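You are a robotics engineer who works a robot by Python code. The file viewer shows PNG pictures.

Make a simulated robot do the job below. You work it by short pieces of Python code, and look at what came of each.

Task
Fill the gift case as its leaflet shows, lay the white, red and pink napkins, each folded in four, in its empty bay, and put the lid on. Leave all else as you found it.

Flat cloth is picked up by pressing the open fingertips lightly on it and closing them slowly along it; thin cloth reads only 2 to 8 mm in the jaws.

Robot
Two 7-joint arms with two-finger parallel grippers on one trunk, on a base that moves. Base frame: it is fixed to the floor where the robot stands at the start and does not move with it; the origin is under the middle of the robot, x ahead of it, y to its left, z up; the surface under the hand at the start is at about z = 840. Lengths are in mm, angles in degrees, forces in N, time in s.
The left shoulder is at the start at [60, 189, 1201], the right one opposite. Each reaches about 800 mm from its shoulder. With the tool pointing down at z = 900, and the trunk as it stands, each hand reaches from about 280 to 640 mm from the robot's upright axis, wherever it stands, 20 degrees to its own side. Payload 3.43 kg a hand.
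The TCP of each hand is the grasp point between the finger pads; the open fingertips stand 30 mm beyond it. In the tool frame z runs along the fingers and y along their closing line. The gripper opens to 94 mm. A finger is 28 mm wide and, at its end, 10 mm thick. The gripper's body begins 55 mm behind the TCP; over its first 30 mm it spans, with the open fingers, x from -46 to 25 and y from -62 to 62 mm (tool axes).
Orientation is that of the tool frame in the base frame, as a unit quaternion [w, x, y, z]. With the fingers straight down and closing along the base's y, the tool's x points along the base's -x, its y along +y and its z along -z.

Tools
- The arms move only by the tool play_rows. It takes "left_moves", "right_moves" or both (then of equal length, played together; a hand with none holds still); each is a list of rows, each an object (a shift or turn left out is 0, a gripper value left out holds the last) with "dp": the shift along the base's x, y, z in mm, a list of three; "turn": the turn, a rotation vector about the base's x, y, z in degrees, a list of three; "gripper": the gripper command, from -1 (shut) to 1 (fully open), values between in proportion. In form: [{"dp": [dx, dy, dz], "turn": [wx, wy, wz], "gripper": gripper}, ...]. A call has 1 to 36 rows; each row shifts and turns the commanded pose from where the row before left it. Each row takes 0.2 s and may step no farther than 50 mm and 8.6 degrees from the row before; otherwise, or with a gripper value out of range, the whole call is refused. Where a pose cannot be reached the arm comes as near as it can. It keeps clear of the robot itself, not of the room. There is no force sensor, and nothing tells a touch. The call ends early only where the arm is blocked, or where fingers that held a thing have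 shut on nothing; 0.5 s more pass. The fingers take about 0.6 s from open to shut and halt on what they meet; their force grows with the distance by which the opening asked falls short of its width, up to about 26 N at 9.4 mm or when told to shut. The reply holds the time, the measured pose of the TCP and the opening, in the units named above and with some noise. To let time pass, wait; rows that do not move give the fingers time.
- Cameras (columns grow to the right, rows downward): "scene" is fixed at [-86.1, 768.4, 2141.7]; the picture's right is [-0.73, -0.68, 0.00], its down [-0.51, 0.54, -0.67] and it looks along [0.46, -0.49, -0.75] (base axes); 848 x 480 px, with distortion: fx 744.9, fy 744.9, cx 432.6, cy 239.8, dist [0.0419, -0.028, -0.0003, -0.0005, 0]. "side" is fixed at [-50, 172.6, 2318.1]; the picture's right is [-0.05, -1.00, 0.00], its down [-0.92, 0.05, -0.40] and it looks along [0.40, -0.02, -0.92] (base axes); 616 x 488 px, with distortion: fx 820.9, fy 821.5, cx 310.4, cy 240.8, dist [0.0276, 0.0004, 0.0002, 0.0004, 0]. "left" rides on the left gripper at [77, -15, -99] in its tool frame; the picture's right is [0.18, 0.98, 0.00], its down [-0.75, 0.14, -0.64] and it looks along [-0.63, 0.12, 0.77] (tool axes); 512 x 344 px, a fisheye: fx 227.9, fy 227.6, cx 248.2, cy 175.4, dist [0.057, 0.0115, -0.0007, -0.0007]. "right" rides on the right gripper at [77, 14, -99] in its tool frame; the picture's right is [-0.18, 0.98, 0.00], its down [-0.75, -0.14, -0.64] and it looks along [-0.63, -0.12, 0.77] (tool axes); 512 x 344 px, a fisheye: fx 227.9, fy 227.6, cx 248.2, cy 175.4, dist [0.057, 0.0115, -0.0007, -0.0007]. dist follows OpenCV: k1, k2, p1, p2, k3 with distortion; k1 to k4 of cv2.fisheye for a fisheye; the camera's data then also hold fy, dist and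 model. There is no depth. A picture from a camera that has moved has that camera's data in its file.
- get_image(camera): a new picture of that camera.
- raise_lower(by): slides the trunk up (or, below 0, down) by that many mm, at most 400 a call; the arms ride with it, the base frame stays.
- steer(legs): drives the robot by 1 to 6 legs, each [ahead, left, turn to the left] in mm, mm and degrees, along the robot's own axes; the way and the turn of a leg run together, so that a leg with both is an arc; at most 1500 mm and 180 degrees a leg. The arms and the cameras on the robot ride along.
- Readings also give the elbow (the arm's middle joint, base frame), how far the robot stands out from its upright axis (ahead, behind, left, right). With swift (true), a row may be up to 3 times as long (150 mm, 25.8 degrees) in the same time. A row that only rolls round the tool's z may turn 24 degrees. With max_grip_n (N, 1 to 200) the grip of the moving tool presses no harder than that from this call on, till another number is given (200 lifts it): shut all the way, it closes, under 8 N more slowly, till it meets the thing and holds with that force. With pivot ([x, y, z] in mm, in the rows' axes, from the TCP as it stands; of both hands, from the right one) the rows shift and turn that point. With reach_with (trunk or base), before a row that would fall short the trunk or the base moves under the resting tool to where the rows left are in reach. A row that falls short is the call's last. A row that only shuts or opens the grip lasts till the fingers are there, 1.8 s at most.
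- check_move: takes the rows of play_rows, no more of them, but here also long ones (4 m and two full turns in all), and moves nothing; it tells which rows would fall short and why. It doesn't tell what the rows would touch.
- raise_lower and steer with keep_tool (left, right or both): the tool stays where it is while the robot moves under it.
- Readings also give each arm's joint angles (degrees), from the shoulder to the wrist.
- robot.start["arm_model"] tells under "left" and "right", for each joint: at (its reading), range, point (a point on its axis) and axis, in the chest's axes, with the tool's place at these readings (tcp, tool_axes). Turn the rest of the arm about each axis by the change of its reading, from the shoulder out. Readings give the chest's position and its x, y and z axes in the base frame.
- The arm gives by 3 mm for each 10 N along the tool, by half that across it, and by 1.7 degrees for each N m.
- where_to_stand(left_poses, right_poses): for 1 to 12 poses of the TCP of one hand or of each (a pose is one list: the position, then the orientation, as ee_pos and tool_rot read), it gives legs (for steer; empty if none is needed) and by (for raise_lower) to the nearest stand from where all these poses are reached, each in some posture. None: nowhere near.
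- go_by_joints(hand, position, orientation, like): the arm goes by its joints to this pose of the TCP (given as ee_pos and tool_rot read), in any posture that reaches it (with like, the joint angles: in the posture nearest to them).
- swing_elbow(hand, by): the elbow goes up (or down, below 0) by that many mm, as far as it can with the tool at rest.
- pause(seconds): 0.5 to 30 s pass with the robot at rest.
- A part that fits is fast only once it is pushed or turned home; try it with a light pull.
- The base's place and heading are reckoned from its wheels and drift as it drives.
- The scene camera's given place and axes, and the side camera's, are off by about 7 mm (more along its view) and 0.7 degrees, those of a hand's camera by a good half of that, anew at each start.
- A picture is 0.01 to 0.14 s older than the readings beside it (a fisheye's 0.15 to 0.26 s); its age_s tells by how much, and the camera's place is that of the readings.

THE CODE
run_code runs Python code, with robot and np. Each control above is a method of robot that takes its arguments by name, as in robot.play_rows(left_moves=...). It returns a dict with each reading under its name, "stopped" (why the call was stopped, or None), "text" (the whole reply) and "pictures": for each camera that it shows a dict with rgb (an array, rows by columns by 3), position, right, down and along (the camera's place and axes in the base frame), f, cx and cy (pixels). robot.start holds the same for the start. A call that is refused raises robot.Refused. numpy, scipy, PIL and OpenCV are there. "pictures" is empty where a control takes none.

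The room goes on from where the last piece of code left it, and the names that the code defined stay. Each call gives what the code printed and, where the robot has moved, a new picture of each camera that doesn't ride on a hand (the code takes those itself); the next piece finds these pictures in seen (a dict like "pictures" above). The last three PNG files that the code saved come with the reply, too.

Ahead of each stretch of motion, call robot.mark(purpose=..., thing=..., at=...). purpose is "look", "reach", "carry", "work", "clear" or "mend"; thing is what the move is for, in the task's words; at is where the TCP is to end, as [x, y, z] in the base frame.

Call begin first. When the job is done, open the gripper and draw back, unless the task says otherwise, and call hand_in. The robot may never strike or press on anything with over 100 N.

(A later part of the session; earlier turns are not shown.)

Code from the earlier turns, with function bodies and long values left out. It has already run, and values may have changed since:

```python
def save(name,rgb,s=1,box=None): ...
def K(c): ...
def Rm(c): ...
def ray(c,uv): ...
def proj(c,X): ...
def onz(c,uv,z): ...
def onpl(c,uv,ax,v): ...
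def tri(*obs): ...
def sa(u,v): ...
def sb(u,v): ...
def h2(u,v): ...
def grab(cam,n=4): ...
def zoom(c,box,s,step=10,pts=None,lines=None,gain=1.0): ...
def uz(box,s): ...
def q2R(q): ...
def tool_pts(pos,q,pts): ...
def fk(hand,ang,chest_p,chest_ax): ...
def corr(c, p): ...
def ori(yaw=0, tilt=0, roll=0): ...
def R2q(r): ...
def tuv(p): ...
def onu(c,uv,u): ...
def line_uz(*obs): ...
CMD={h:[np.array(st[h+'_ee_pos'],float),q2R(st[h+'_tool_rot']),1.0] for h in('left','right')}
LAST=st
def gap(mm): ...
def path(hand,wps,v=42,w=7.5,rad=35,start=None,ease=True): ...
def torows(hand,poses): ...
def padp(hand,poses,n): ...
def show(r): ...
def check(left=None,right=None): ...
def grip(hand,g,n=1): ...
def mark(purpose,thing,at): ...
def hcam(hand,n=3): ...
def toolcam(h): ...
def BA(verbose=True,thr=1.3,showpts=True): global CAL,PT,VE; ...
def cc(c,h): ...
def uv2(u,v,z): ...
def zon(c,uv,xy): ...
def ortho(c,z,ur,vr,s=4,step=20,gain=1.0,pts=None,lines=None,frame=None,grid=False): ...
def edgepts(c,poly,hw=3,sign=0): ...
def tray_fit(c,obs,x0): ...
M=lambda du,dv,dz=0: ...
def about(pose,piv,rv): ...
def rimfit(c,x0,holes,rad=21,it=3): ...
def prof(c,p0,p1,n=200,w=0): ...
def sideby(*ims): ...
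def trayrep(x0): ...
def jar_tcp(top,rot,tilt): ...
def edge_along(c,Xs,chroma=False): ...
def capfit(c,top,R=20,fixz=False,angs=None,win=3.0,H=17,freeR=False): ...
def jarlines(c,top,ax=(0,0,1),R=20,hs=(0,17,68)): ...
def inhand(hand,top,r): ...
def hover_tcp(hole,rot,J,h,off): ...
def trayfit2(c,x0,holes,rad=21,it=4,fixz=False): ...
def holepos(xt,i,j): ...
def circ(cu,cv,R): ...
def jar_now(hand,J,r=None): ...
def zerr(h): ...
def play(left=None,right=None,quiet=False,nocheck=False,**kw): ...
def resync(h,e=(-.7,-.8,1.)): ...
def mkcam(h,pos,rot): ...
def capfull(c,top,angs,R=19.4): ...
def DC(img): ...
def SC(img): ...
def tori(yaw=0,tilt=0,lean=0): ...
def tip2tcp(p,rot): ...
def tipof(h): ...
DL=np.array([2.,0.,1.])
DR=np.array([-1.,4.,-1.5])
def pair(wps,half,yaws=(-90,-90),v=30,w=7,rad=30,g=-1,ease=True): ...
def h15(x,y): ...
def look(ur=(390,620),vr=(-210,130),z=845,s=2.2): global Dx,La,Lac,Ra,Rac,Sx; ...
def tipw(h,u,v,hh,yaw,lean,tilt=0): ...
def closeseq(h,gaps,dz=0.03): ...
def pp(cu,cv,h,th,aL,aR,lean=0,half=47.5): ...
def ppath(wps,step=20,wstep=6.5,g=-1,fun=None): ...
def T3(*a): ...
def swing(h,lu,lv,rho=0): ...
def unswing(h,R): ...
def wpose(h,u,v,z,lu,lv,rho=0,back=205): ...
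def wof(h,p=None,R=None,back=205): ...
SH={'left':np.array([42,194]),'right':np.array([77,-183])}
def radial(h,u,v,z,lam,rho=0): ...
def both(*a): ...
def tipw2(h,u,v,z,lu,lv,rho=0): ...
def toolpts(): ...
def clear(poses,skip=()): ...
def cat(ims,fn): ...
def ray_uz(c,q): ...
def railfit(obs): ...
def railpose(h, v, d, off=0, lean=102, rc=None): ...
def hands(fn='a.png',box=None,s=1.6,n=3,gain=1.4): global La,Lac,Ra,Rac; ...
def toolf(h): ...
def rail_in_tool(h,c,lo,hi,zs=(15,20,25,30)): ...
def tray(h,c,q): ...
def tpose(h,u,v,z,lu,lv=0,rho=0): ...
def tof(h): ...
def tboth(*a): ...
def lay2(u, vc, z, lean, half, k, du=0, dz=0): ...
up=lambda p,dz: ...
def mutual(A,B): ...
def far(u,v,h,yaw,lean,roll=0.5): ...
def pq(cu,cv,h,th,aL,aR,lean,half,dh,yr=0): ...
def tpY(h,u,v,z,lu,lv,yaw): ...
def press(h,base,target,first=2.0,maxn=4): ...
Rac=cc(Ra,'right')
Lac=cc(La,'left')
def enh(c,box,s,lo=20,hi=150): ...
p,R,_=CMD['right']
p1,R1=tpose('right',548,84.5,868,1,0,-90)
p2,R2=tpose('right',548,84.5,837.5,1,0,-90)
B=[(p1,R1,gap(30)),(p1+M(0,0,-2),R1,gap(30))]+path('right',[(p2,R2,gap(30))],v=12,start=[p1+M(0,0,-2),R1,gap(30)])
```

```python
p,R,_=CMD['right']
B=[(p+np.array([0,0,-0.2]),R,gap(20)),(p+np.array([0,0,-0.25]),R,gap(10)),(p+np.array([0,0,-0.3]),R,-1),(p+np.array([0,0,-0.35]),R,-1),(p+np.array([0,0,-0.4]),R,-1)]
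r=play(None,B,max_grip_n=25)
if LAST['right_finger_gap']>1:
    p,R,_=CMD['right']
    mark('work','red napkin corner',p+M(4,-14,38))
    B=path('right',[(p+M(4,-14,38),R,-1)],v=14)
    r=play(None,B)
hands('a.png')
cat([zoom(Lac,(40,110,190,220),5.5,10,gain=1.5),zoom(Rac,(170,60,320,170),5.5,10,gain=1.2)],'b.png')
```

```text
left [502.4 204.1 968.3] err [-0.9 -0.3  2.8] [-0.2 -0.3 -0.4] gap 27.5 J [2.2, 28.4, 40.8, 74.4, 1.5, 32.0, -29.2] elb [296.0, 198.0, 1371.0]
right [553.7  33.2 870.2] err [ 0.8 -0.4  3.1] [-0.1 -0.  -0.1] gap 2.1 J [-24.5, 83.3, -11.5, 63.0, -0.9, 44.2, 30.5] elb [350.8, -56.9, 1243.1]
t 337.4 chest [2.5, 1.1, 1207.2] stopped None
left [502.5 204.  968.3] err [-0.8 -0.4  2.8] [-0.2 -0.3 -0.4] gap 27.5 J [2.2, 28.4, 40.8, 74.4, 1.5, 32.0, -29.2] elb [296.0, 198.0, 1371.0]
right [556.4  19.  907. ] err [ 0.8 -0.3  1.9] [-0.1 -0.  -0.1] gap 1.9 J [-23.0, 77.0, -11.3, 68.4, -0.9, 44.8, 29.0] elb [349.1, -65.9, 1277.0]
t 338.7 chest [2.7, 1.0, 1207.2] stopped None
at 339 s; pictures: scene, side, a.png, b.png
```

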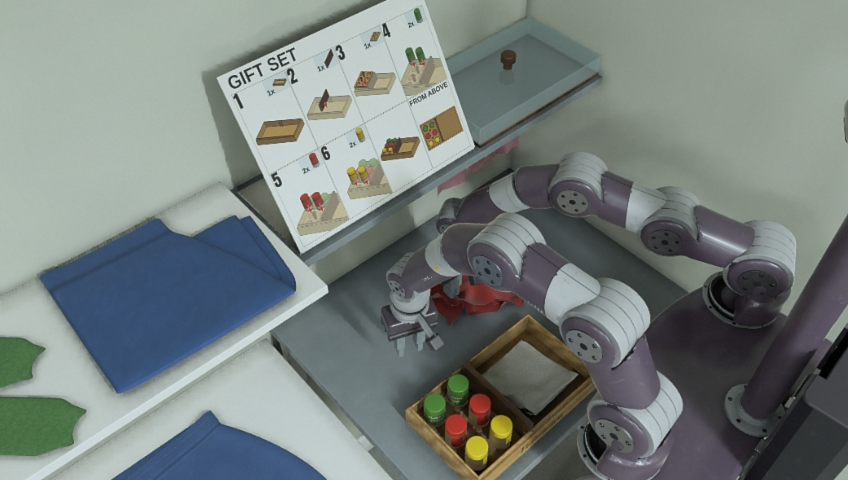

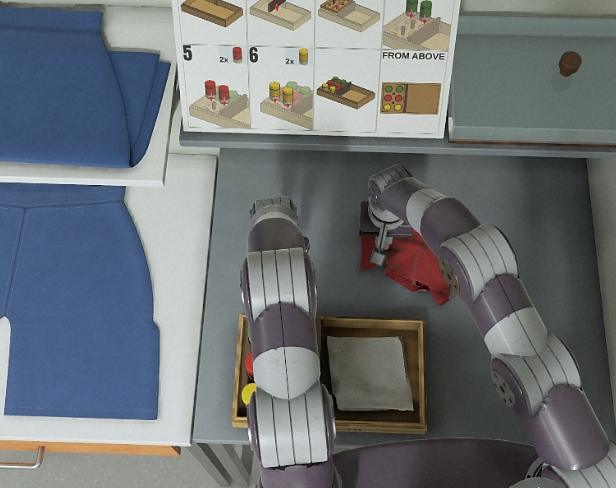

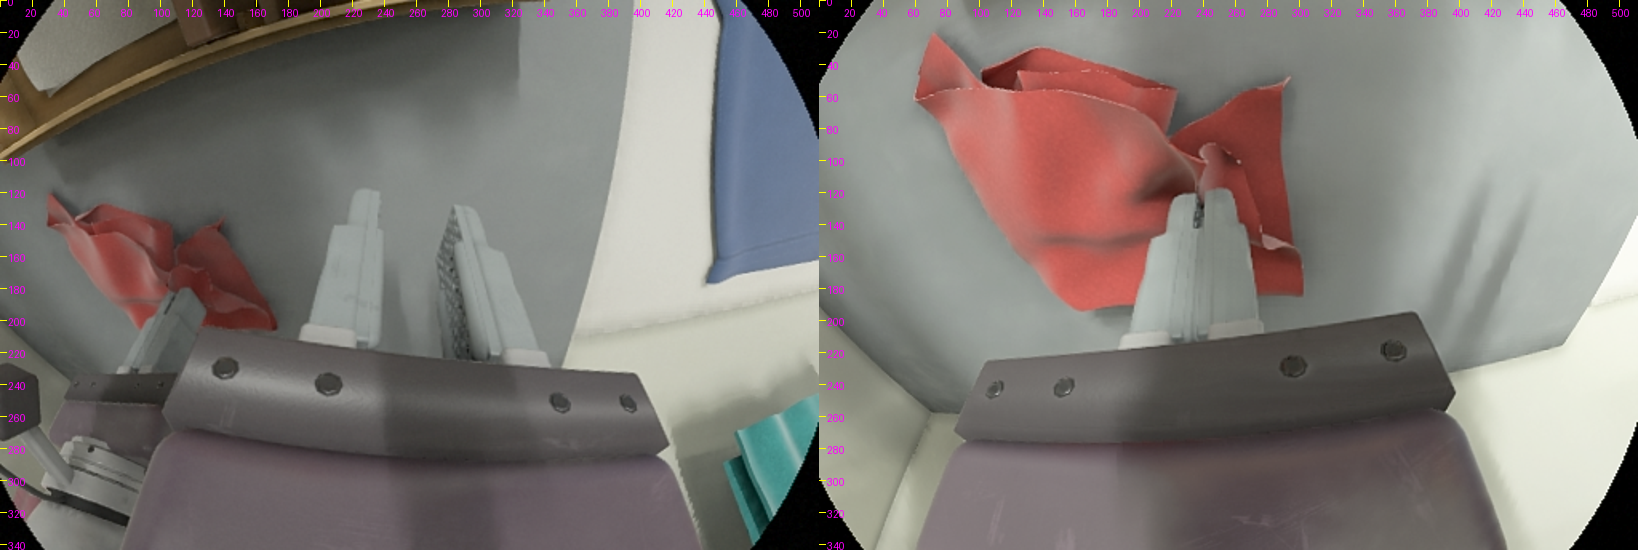

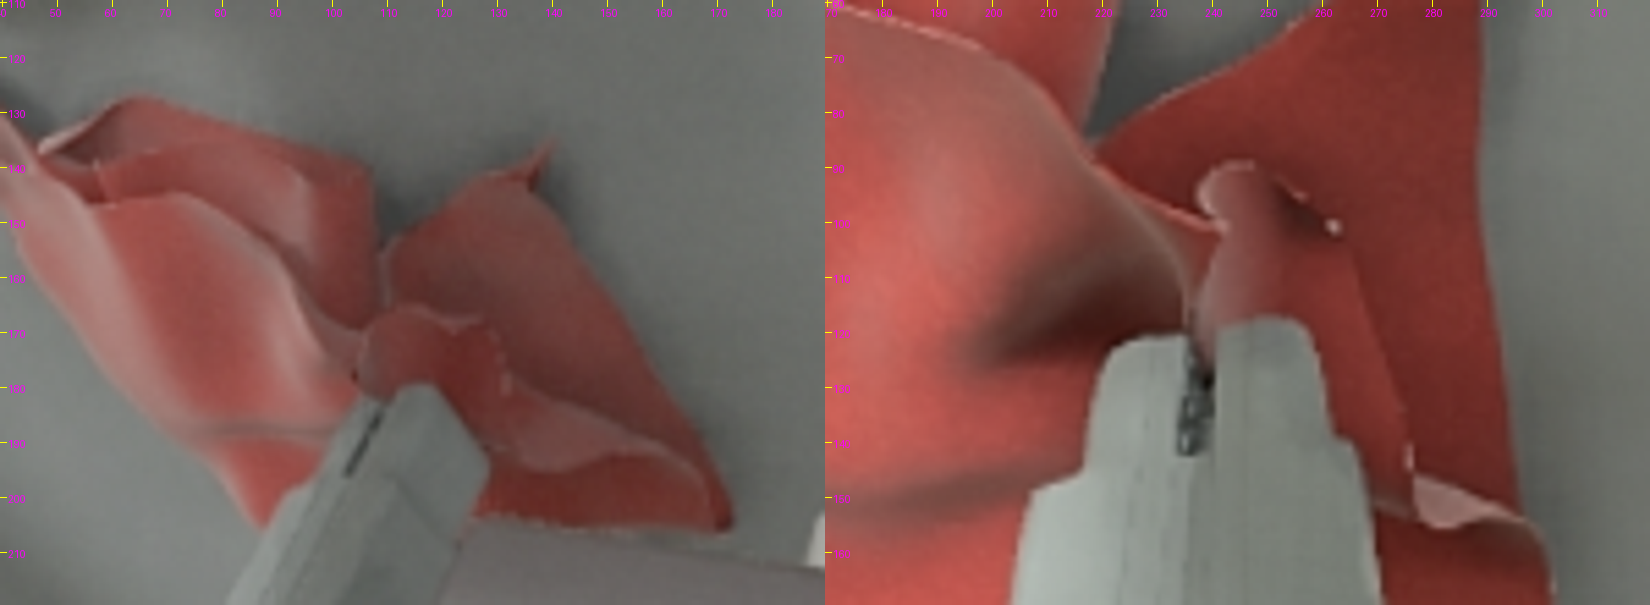

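```python
l0=tof('left'); r0=tof('right'); print(l0,r0)
W=[tuple(l0)+tuple(r0),
   (500,215,925,3,0,78, 553,20,900,5,2,-55),
   (520,150,905,2,0,86, 552,-35,910,8,3,-15),
   (532,105,888,1,0,90, 550,-55,912,9,4,0)]
A,B=ppath(W,step=22,wstep=7.5,fun=tboth)
A=[(a[0],a[1],gap(30)) for a in A]
print(len(A),check(A,B)); print(mutual(A,B)); print(clear(A),clear(B))
```

```text
[484.4 250.  935.6   4.   -0.   70. ] [552.   70.5 875.1   1.    0.  -90. ]
15 every row is in reach
[52, 56, 66, 67, 59, 55, 55, 59, 65, 74, 71, 69, 67, 67, 62]
{'shelf': (30, 5), 'leaflet': (43, 3), 'wshelf': (111, 0), 'wall': (384, 14), 'case': (71, 0), 'jars': (77, 0), 'table': (48, 14)} {'shelf': (37, 14), 'leaflet': (56, 11), 'wshelf': (300, 0), 'wall': (181, 14), 'case': (108, 0), 'jars': (128, 0), 'table': (37, 0)}
at 339 s; pictures: scene, side
```

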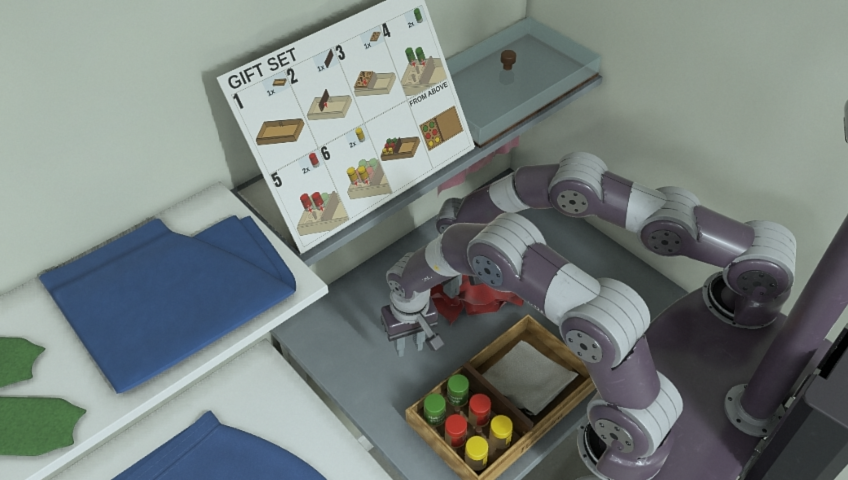

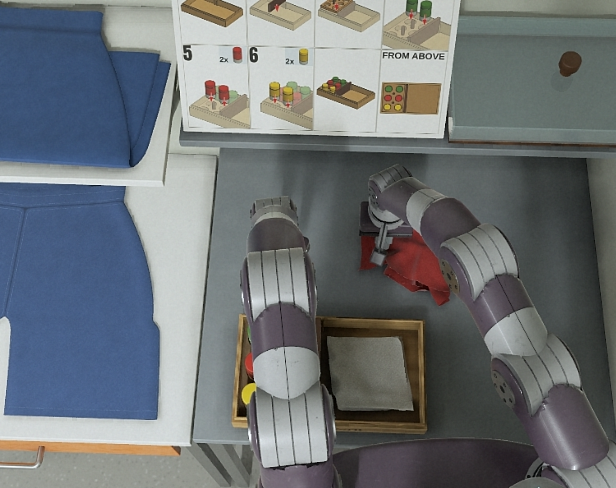

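```python
W=[tuple(l0)+tuple(r0),
   (500,215,925,3,0,78, 553,25,900,5,2,-55),
   (520,150,905,2,0,86, 553,-25,908,8,3,-15),
   (532,105,888,1,0,90, 552,-42,910,9,4,0)]
A,B=ppath(W,step=22,wstep=7.5,fun=tboth)
A=[(a[0],a[1],gap(30)) for a in A]
print(min(mutual(A,B)))
mark('work','red napkin',B[-1][0])
r=play(A,B,max_grip_n=25)
hands('a.png')
cat([ortho(Lac,843,(480,640),(0,160),5,10,gain=1.6),ortho(Rac,843,(440,680),(-80,160),3.33,20,gain=1.3)],'b.png')
```

```text
49
left [538.1  54.9 920.1] err [-0.8 -0.6  2.1] [ 0.  -0.1 -0.3] gap 30.6 J [-15.8, 48.9, 31.8, 57.0, -0.4, 41.1, 10.6] elb [331.1, 112.0, 1304.0]
right [541.6 -95.1 941.8] err [ 0.7 -0.6  2.2] [ 0.3  0.2 -0.2] gap 1.9 J [-10.4, 57.3, -2.9, 94.1, 4.4, 21.9, -78.1] elb [338.0, -138.1, 1357.9]
t 342.9 chest [3.2, -0.2, 1207.5] stopped None
at 343 s; pictures: scene, side, a.png, b.png
```

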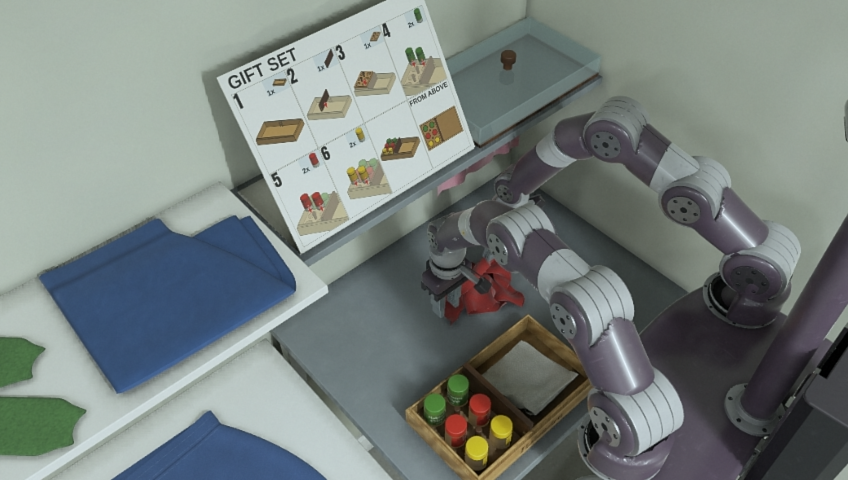

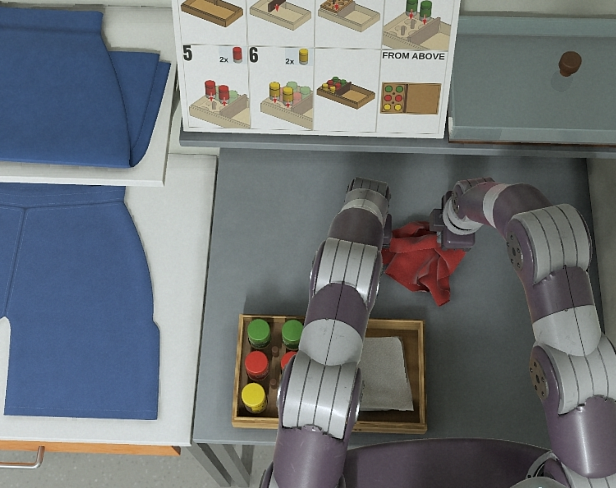

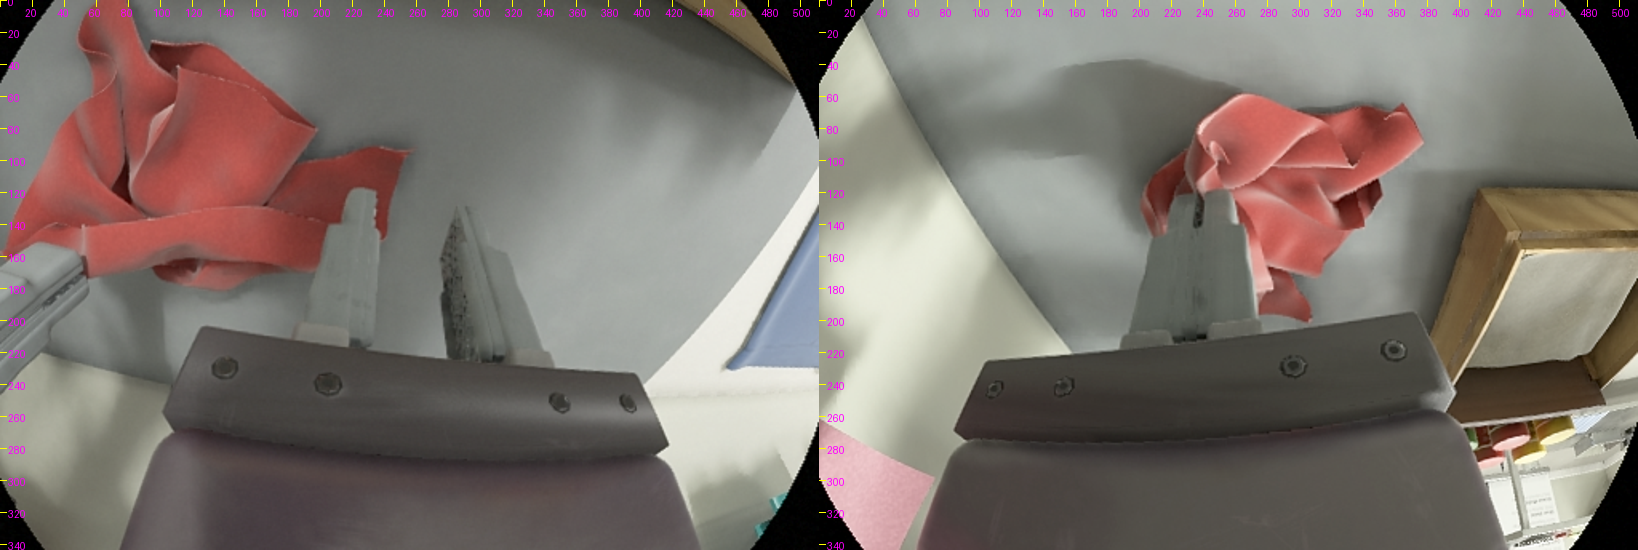

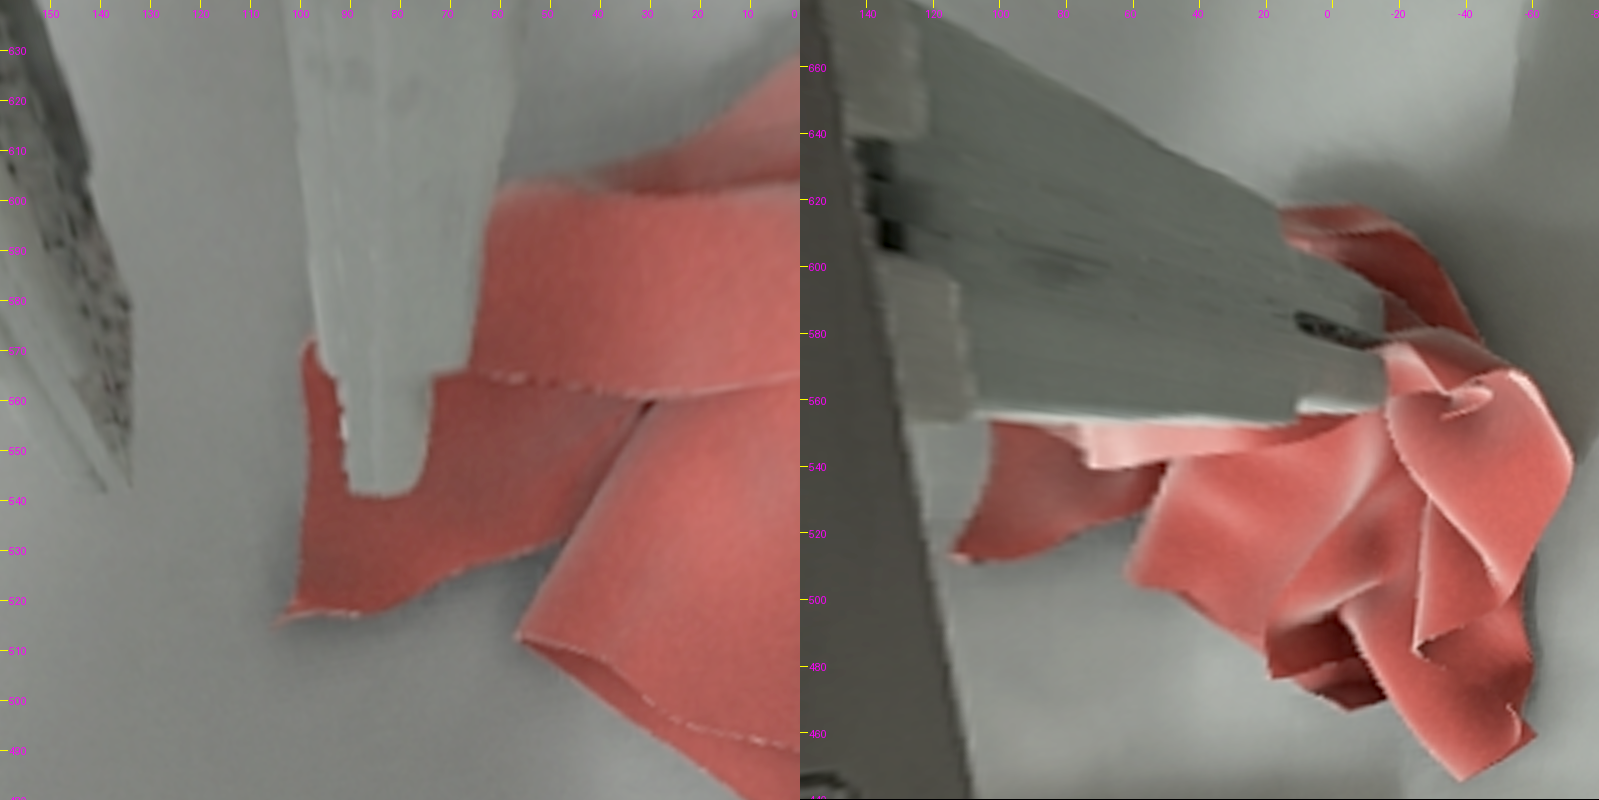

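```python
print(np.round(tuv(onz(Lac,(235,117),890)),1),np.round(tuv(onz(Lac,(285,128),890)),1))
l0=tof('left'); r0=tof('right')
W=[tuple(l0)+tuple(r0),
   (541,80,872,1,0,90, 574,-44,908,14,6,0),
   (543,74,852,0.5,0,90, 578,-45,906,15,6,0),
   (543,74,844,0.5,0,90, 578,-45,906,15,6,0)]
A,B=ppath(W,step=12,wstep=5,fun=tboth)
A=[(a[0],a[1],gap(30)) for a in A]
print(len(A),check(A,B)); print(mutual(A,B)); print(clear(A),clear(B))
```

```text
[516.1  88.7 890. ] [517.9 120.5 890. ]
7 every row is in reach
[49, 44, 36, 31, 29, 29, 29]
{'shelf': (65, 0), 'leaflet': (80, 0), 'wshelf': (264, 0), 'wall': (353, 5), 'case': (76, 6), 'jars': (101, 6), 'table': (4, 6)} {'shelf': (39, 0), 'leaflet': (60, 0), 'wshelf': (420, 0), 'wall': (186, 6), 'case': (118, 0), 'jars': (213, 0), 'table': (59, 6)}
at 343 s; pictures: scene, side
```

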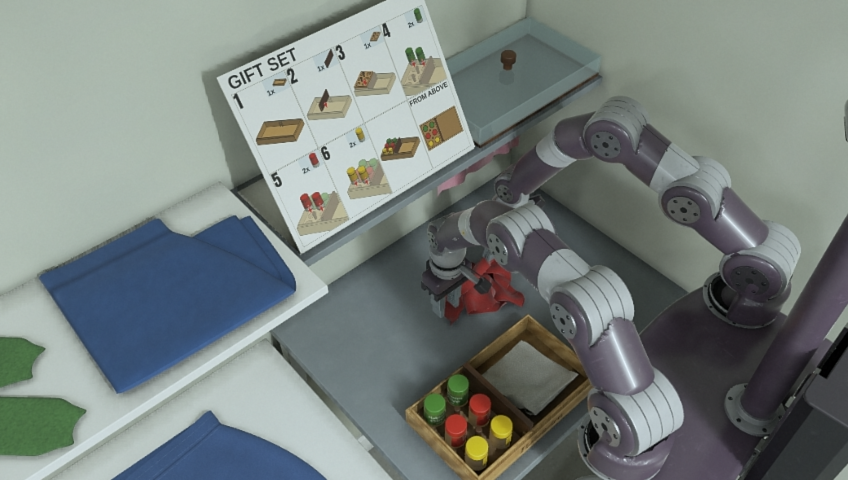

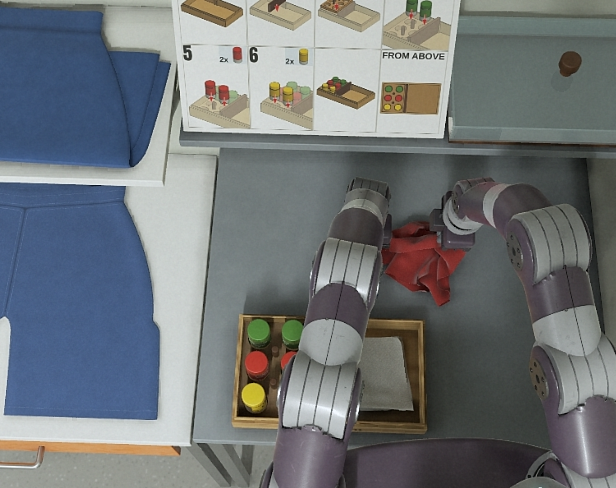

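```python
W=[tuple(l0)+tuple(r0),
   (542,80,872,1,0,90, 574,-44,908,14,6,0),
   (545,72.5,852,0.5,0,90, 578,-45,906,15,6,0),
   (545,72.5,840.5,0.5,0,90, 578,-45,906,15,6,0)]
A,B=ppath(W,step=11,wstep=5,fun=tboth)
A=[(a[0],a[1],gap(30)) for a in A]
mark('reach','red napkin corner',A[-1][0])
r=play(A,B,max_grip_n=25)
hands('a.png')
cat([zoom(Lac,(170,70,320,180),5.5,10,gain=1.5),zoom(Rac,(200,130,350,240),5.5,10,gain=1.2)],'b.png')
```

```text
left [548.6  21.3 874.5] err [-0.5 -0.6  4. ] [-0.4 -0.1 -0.2] gap 27.7 J [-18.9, 61.7, 27.0, 47.3, 0.3, 43.2, 13.1] elb [343.0, 91.9, 1252.2]
right [ 563.4 -100.7  937.1] err [ 0.  -0.1  2.3] [ 0.2  0.1 -0.1] gap 1.9 J [-9.1, 58.1, -1.9, 93.4, 9.0, 14.5, -83.8] elb [342.1, -143.9, 1351.0]
t 345.0 chest [2.5, -0.4, 1207.6] stopped None
at 345 s; pictures: scene, side, a.png, b.png
```

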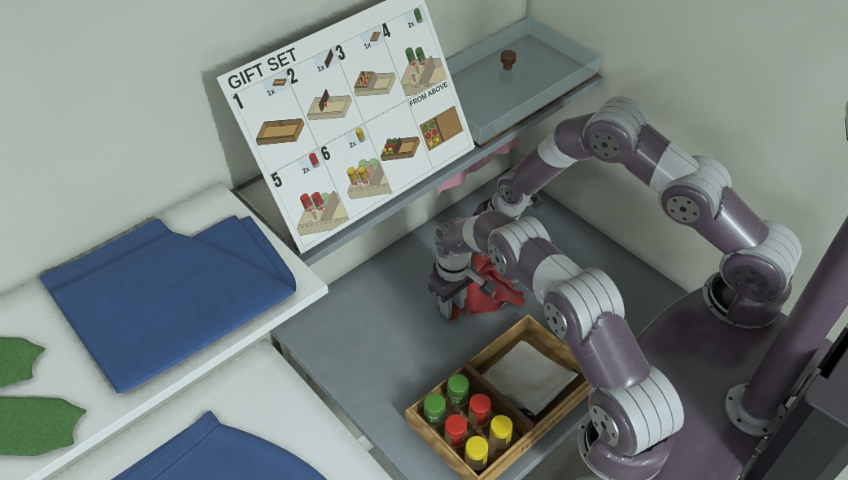

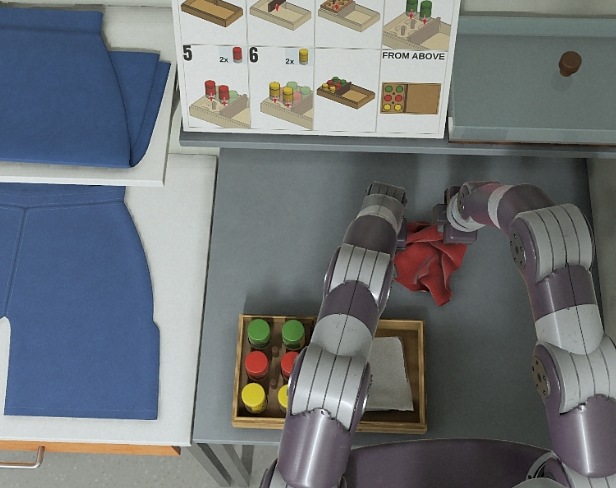

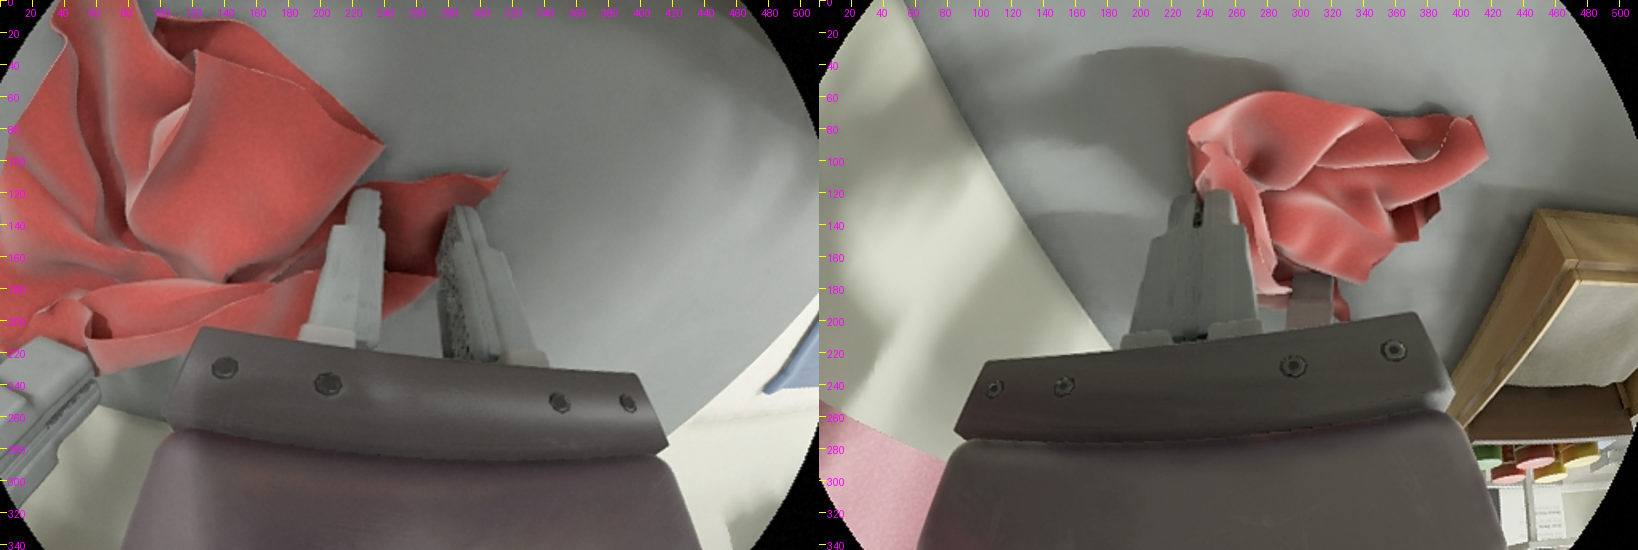

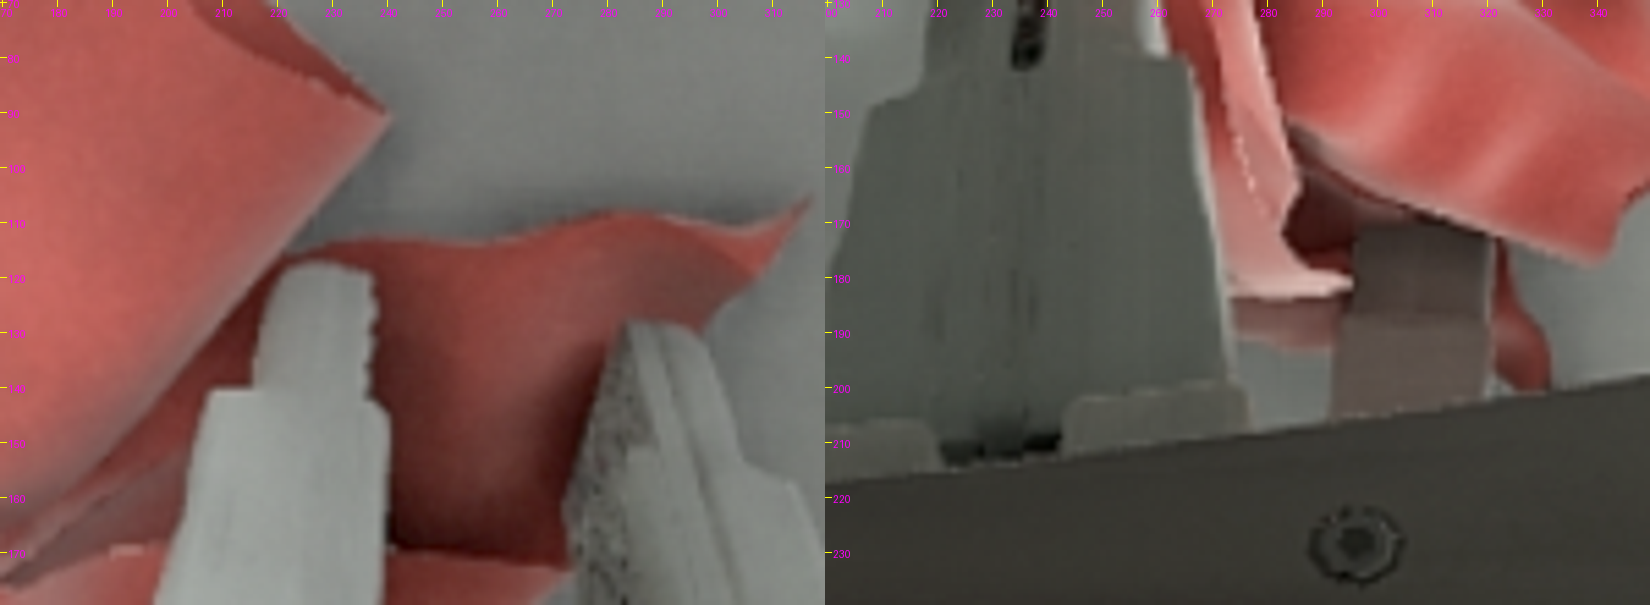

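```python
p,R,_=CMD['left']
A=[(p+np.array([0,0,0.1]),R,gap(19)),(p+np.array([0,0,0.15]),R,gap(10)),(p+np.array([0,0,0.2]),R,-1),(p+np.array([0,0,0.25]),R,-1),(p+np.array([0,0,0.3]),R,-1)]
r=play(A,None,max_grip_n=25)
hands('a.png')
cat([zoom(Lac,(170,70,320,180),5.5,10,gain=1.5),zoom(Rac,(200,130,350,240),5.5,10,gain=1.2)],'b.png')
```

```text
left [548.7  21.4 874.8] err [-0.4 -0.5  4. ] [-0.3 -0.2 -0.2] gap 2.2 J [-18.9, 61.7, 27.0, 47.4, 0.1, 43.1, 13.3] elb [343.0, 91.9, 1252.2]
right [ 563.5 -100.6  937.1] err [ 0.1 -0.   2.3] [ 0.2  0.1 -0.1] gap 1.9 J [-9.1, 58.1, -1.9, 93.4, 9.0, 14.6, -83.8] elb [342.1, -143.9, 1351.0]
t 351.4 chest [2.4, -0.4, 1207.5] stopped None
at 351 s; pictures: scene, side, a.png, b.png
```

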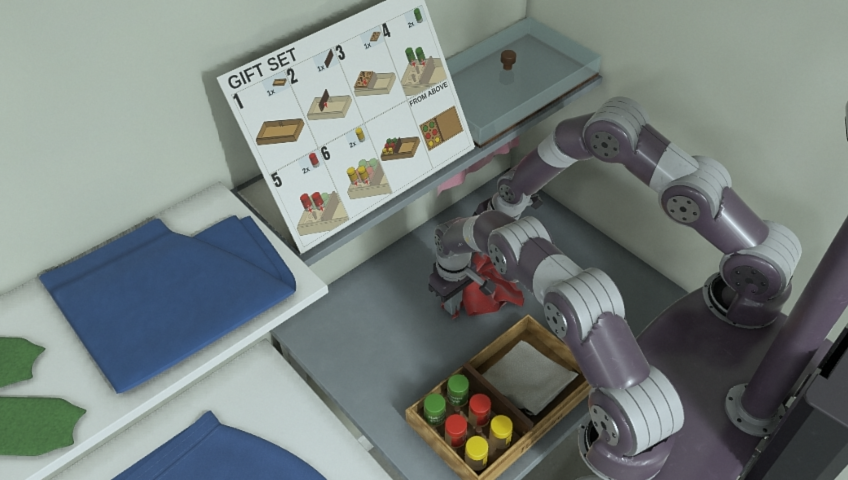

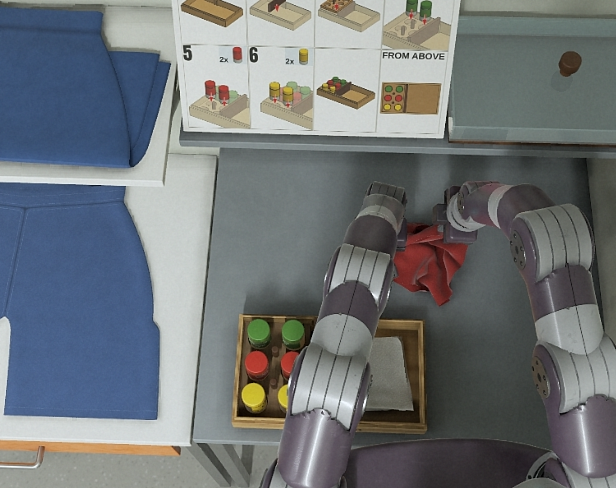

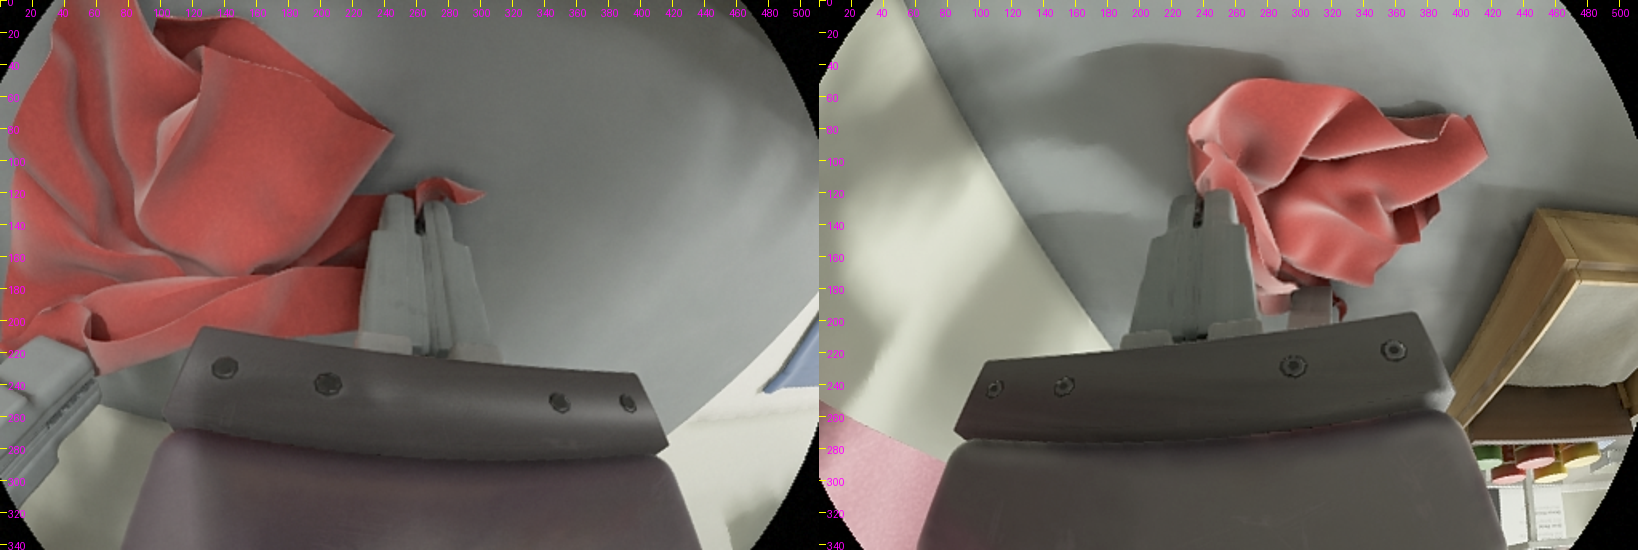

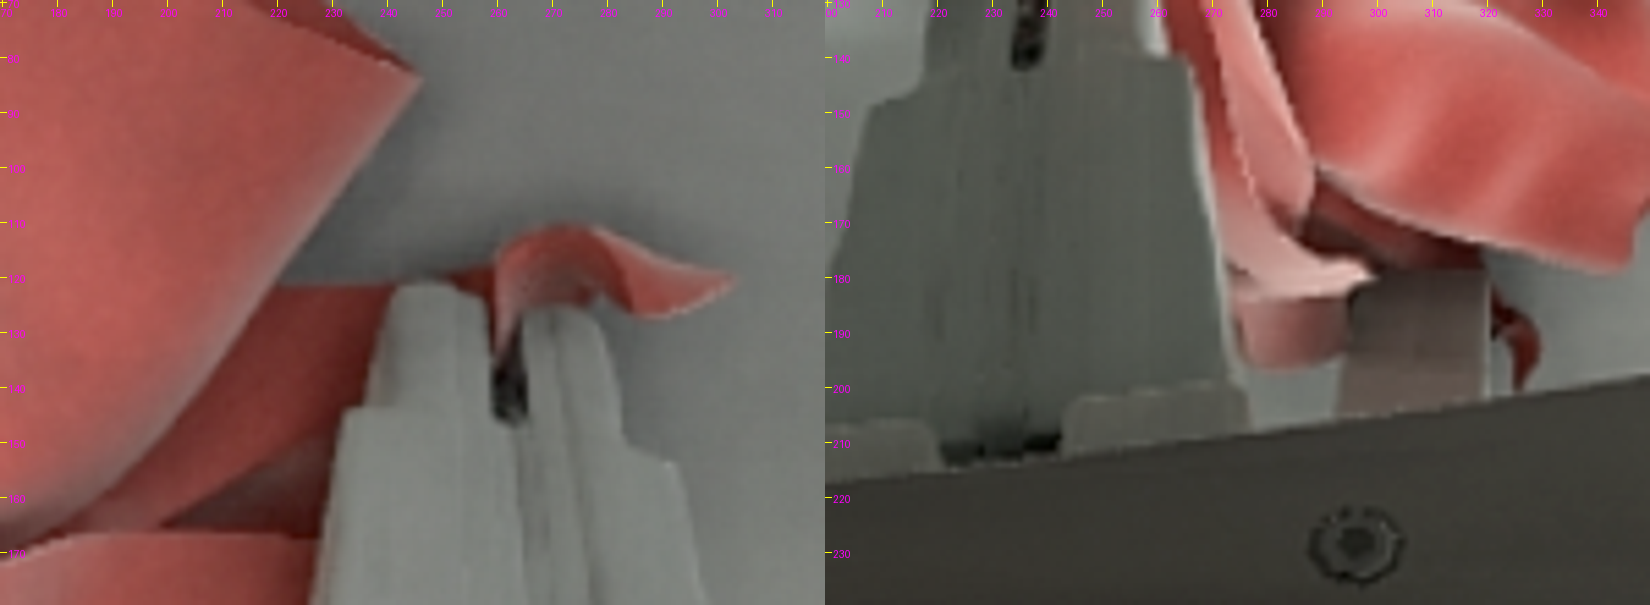

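```python
l0=tof('left'); r0=tof('right')
def T2(u,h,vc,half,lean,k=0.5,rl=0,rr=0):
    o=[]
    for hd,sg,rho in (('left',1,rl),('right',-1,rr)):
        D=DL if hd=='left' else DR
        uu=u+D[0]; vv=vc+sg*half+D[1]; d=np.array([uu,vv])-SH[hd]; az=np.arctan2(d[1],d[0])*k
        o+=[uu,vv,840+h+D[2],lean*np.cos(az),lean*np.sin(az),rho]
    return tuple(o)
for lean in (5,12,20):
    W=[tuple(l0)+tuple(r0),
       (540,90,885,4,0,65, 555,-50,915,12,5,0),
       T2(505,120,33,90,9,1,22,0),T2(470,195,35,95,max(lean,10),1),T2(455,275,37,97,lean,1)]
    A,B=ppath(W,step=28,wstep=7.5,fun=tboth)
    print(lean,len(A),check(A,B)[:200]); print(mutual(A,B)); print(clear(A),clear(B))
```

```text
5 18 every row is in reach
[30, 35, 42, 49, 43, 41, 44, 52, 62, 70, 75, 84, 94, 100, 102, 101, 100, 100]
{'shelf': (23, 8), 'leaflet': (32, 9), 'wshelf': (169, 16), 'wall': (351, 0), 'case': (77, 0), 'jars': (97, 1), 'table': (5, 0)} {'shelf': (24, 7), 'leaflet': (43, 17), 'wshelf': (412, 17), 'wall': (182, 13), 'case': (102, 10), 'jars': (219, 5), 'table': (59, 0)}
12 18 every row is in reach
[30, 35, 42, 49, 43, 41, 44, 51, 61, 70, 75, 84, 95, 102, 103, 104, 105, 106]
{'shelf': (22, 8), 'leaflet': (31, 9), 'wshelf': (167, 17), 'wall': (351, 0), 'case': (77, 0), 'jars': (97, 1), 'table': (5, 0)} {'shelf': (24, 7), 'leaflet': (53, 8), 'wshelf': (417, 17), 'wall': (180, 14), 'case': (102, 10), 'jars': (219, 5), 'table': (59, 0)}
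20 19 every row is in reach
[30, 35, 41, 50, 43, 41, 43, 49, 58, 68, 73, 80, 91, 101, 106, 108, 109, 110, 110]
{'shelf': (21, 8), 'leaflet': (29, 9), 'wshelf': (166, 18), 'wall': (351, 0), 'case': (77, 0), 'jars': (97, 1), 'table': (4, 0)} {'shelf': (24, 7), 'leaflet': (54, 9), 'wshelf': (418, 10), 'wall': (174, 18), 'case': (102, 10), 'jars': (219, 5), 'table': (59, 0)}
at 351 s; pictures: scene, side
```

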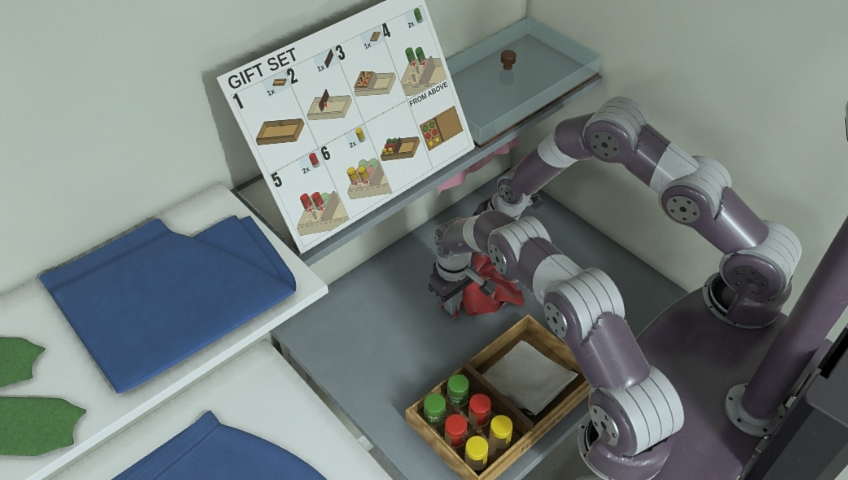

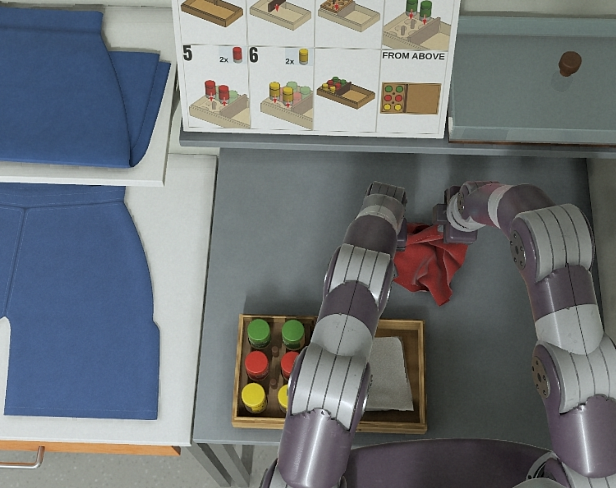

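```python
W=[tuple(l0)+tuple(r0),
   (536,90,885,4,0,65, 548,-50,912,11,4,0),
   T2(492,118,33,90,9,1,22,0),T2(465,195,35,95,9,1),T2(458,275,37,97,9,1)]
A,B=ppath(W,step=26,wstep=7.5,fun=tboth)
print(len(A),min(mutual(A,B)),clear(A),clear(B))
mark('carry','red napkin',A[-1][0])
r=play(A,B,max_grip_n=25)
hands('a.png'); Sx=grab('scene');Dx=grab('side')
cat([zoom(SC(Sx),(400,180,600,350),4,20,gain=1.3),zoom(DC(Dx),(300,150,520,320),4,20,gain=1.3)],'b.png')
```

```text
19 30 {'shelf': (35, 8), 'leaflet': (44, 8), 'wshelf': (168, 18), 'wall': (351, 0), 'case': (76, 0), 'jars': (96, 1), 'table': (4, 0)} {'shelf': (34, 6), 'leaflet': (48, 18), 'wshelf': (416, 18), 'wall': (183, 18), 'case': (91, 9), 'jars': (214, 6), 'table': (59, 0)}
left [ 464.2   91.5 1148. ] err [-1.6 -0.5  2.4] [-0.4  0.6 -0.5] gap 2.2 J [-13.3, 5.3, 31.8, 86.3, 0.8, 48.0, -82.9] elb [194.0, 157.0, 1471.9]
right [ 445.8  -97.7 1145.5] err [0.5 1.3 2.4] [ 0.5 -0.  -0. ] gap 1.9 J [-13.1, 21.6, -6.1, 115.2, 0.8, 40.1, -72.2] elb [191.0, -157.9, 1499.1]
t 355.6 chest [1.8, -0.1, 1207.5] stopped None
at 357 s; pictures: scene, side, a.png, b.png
```

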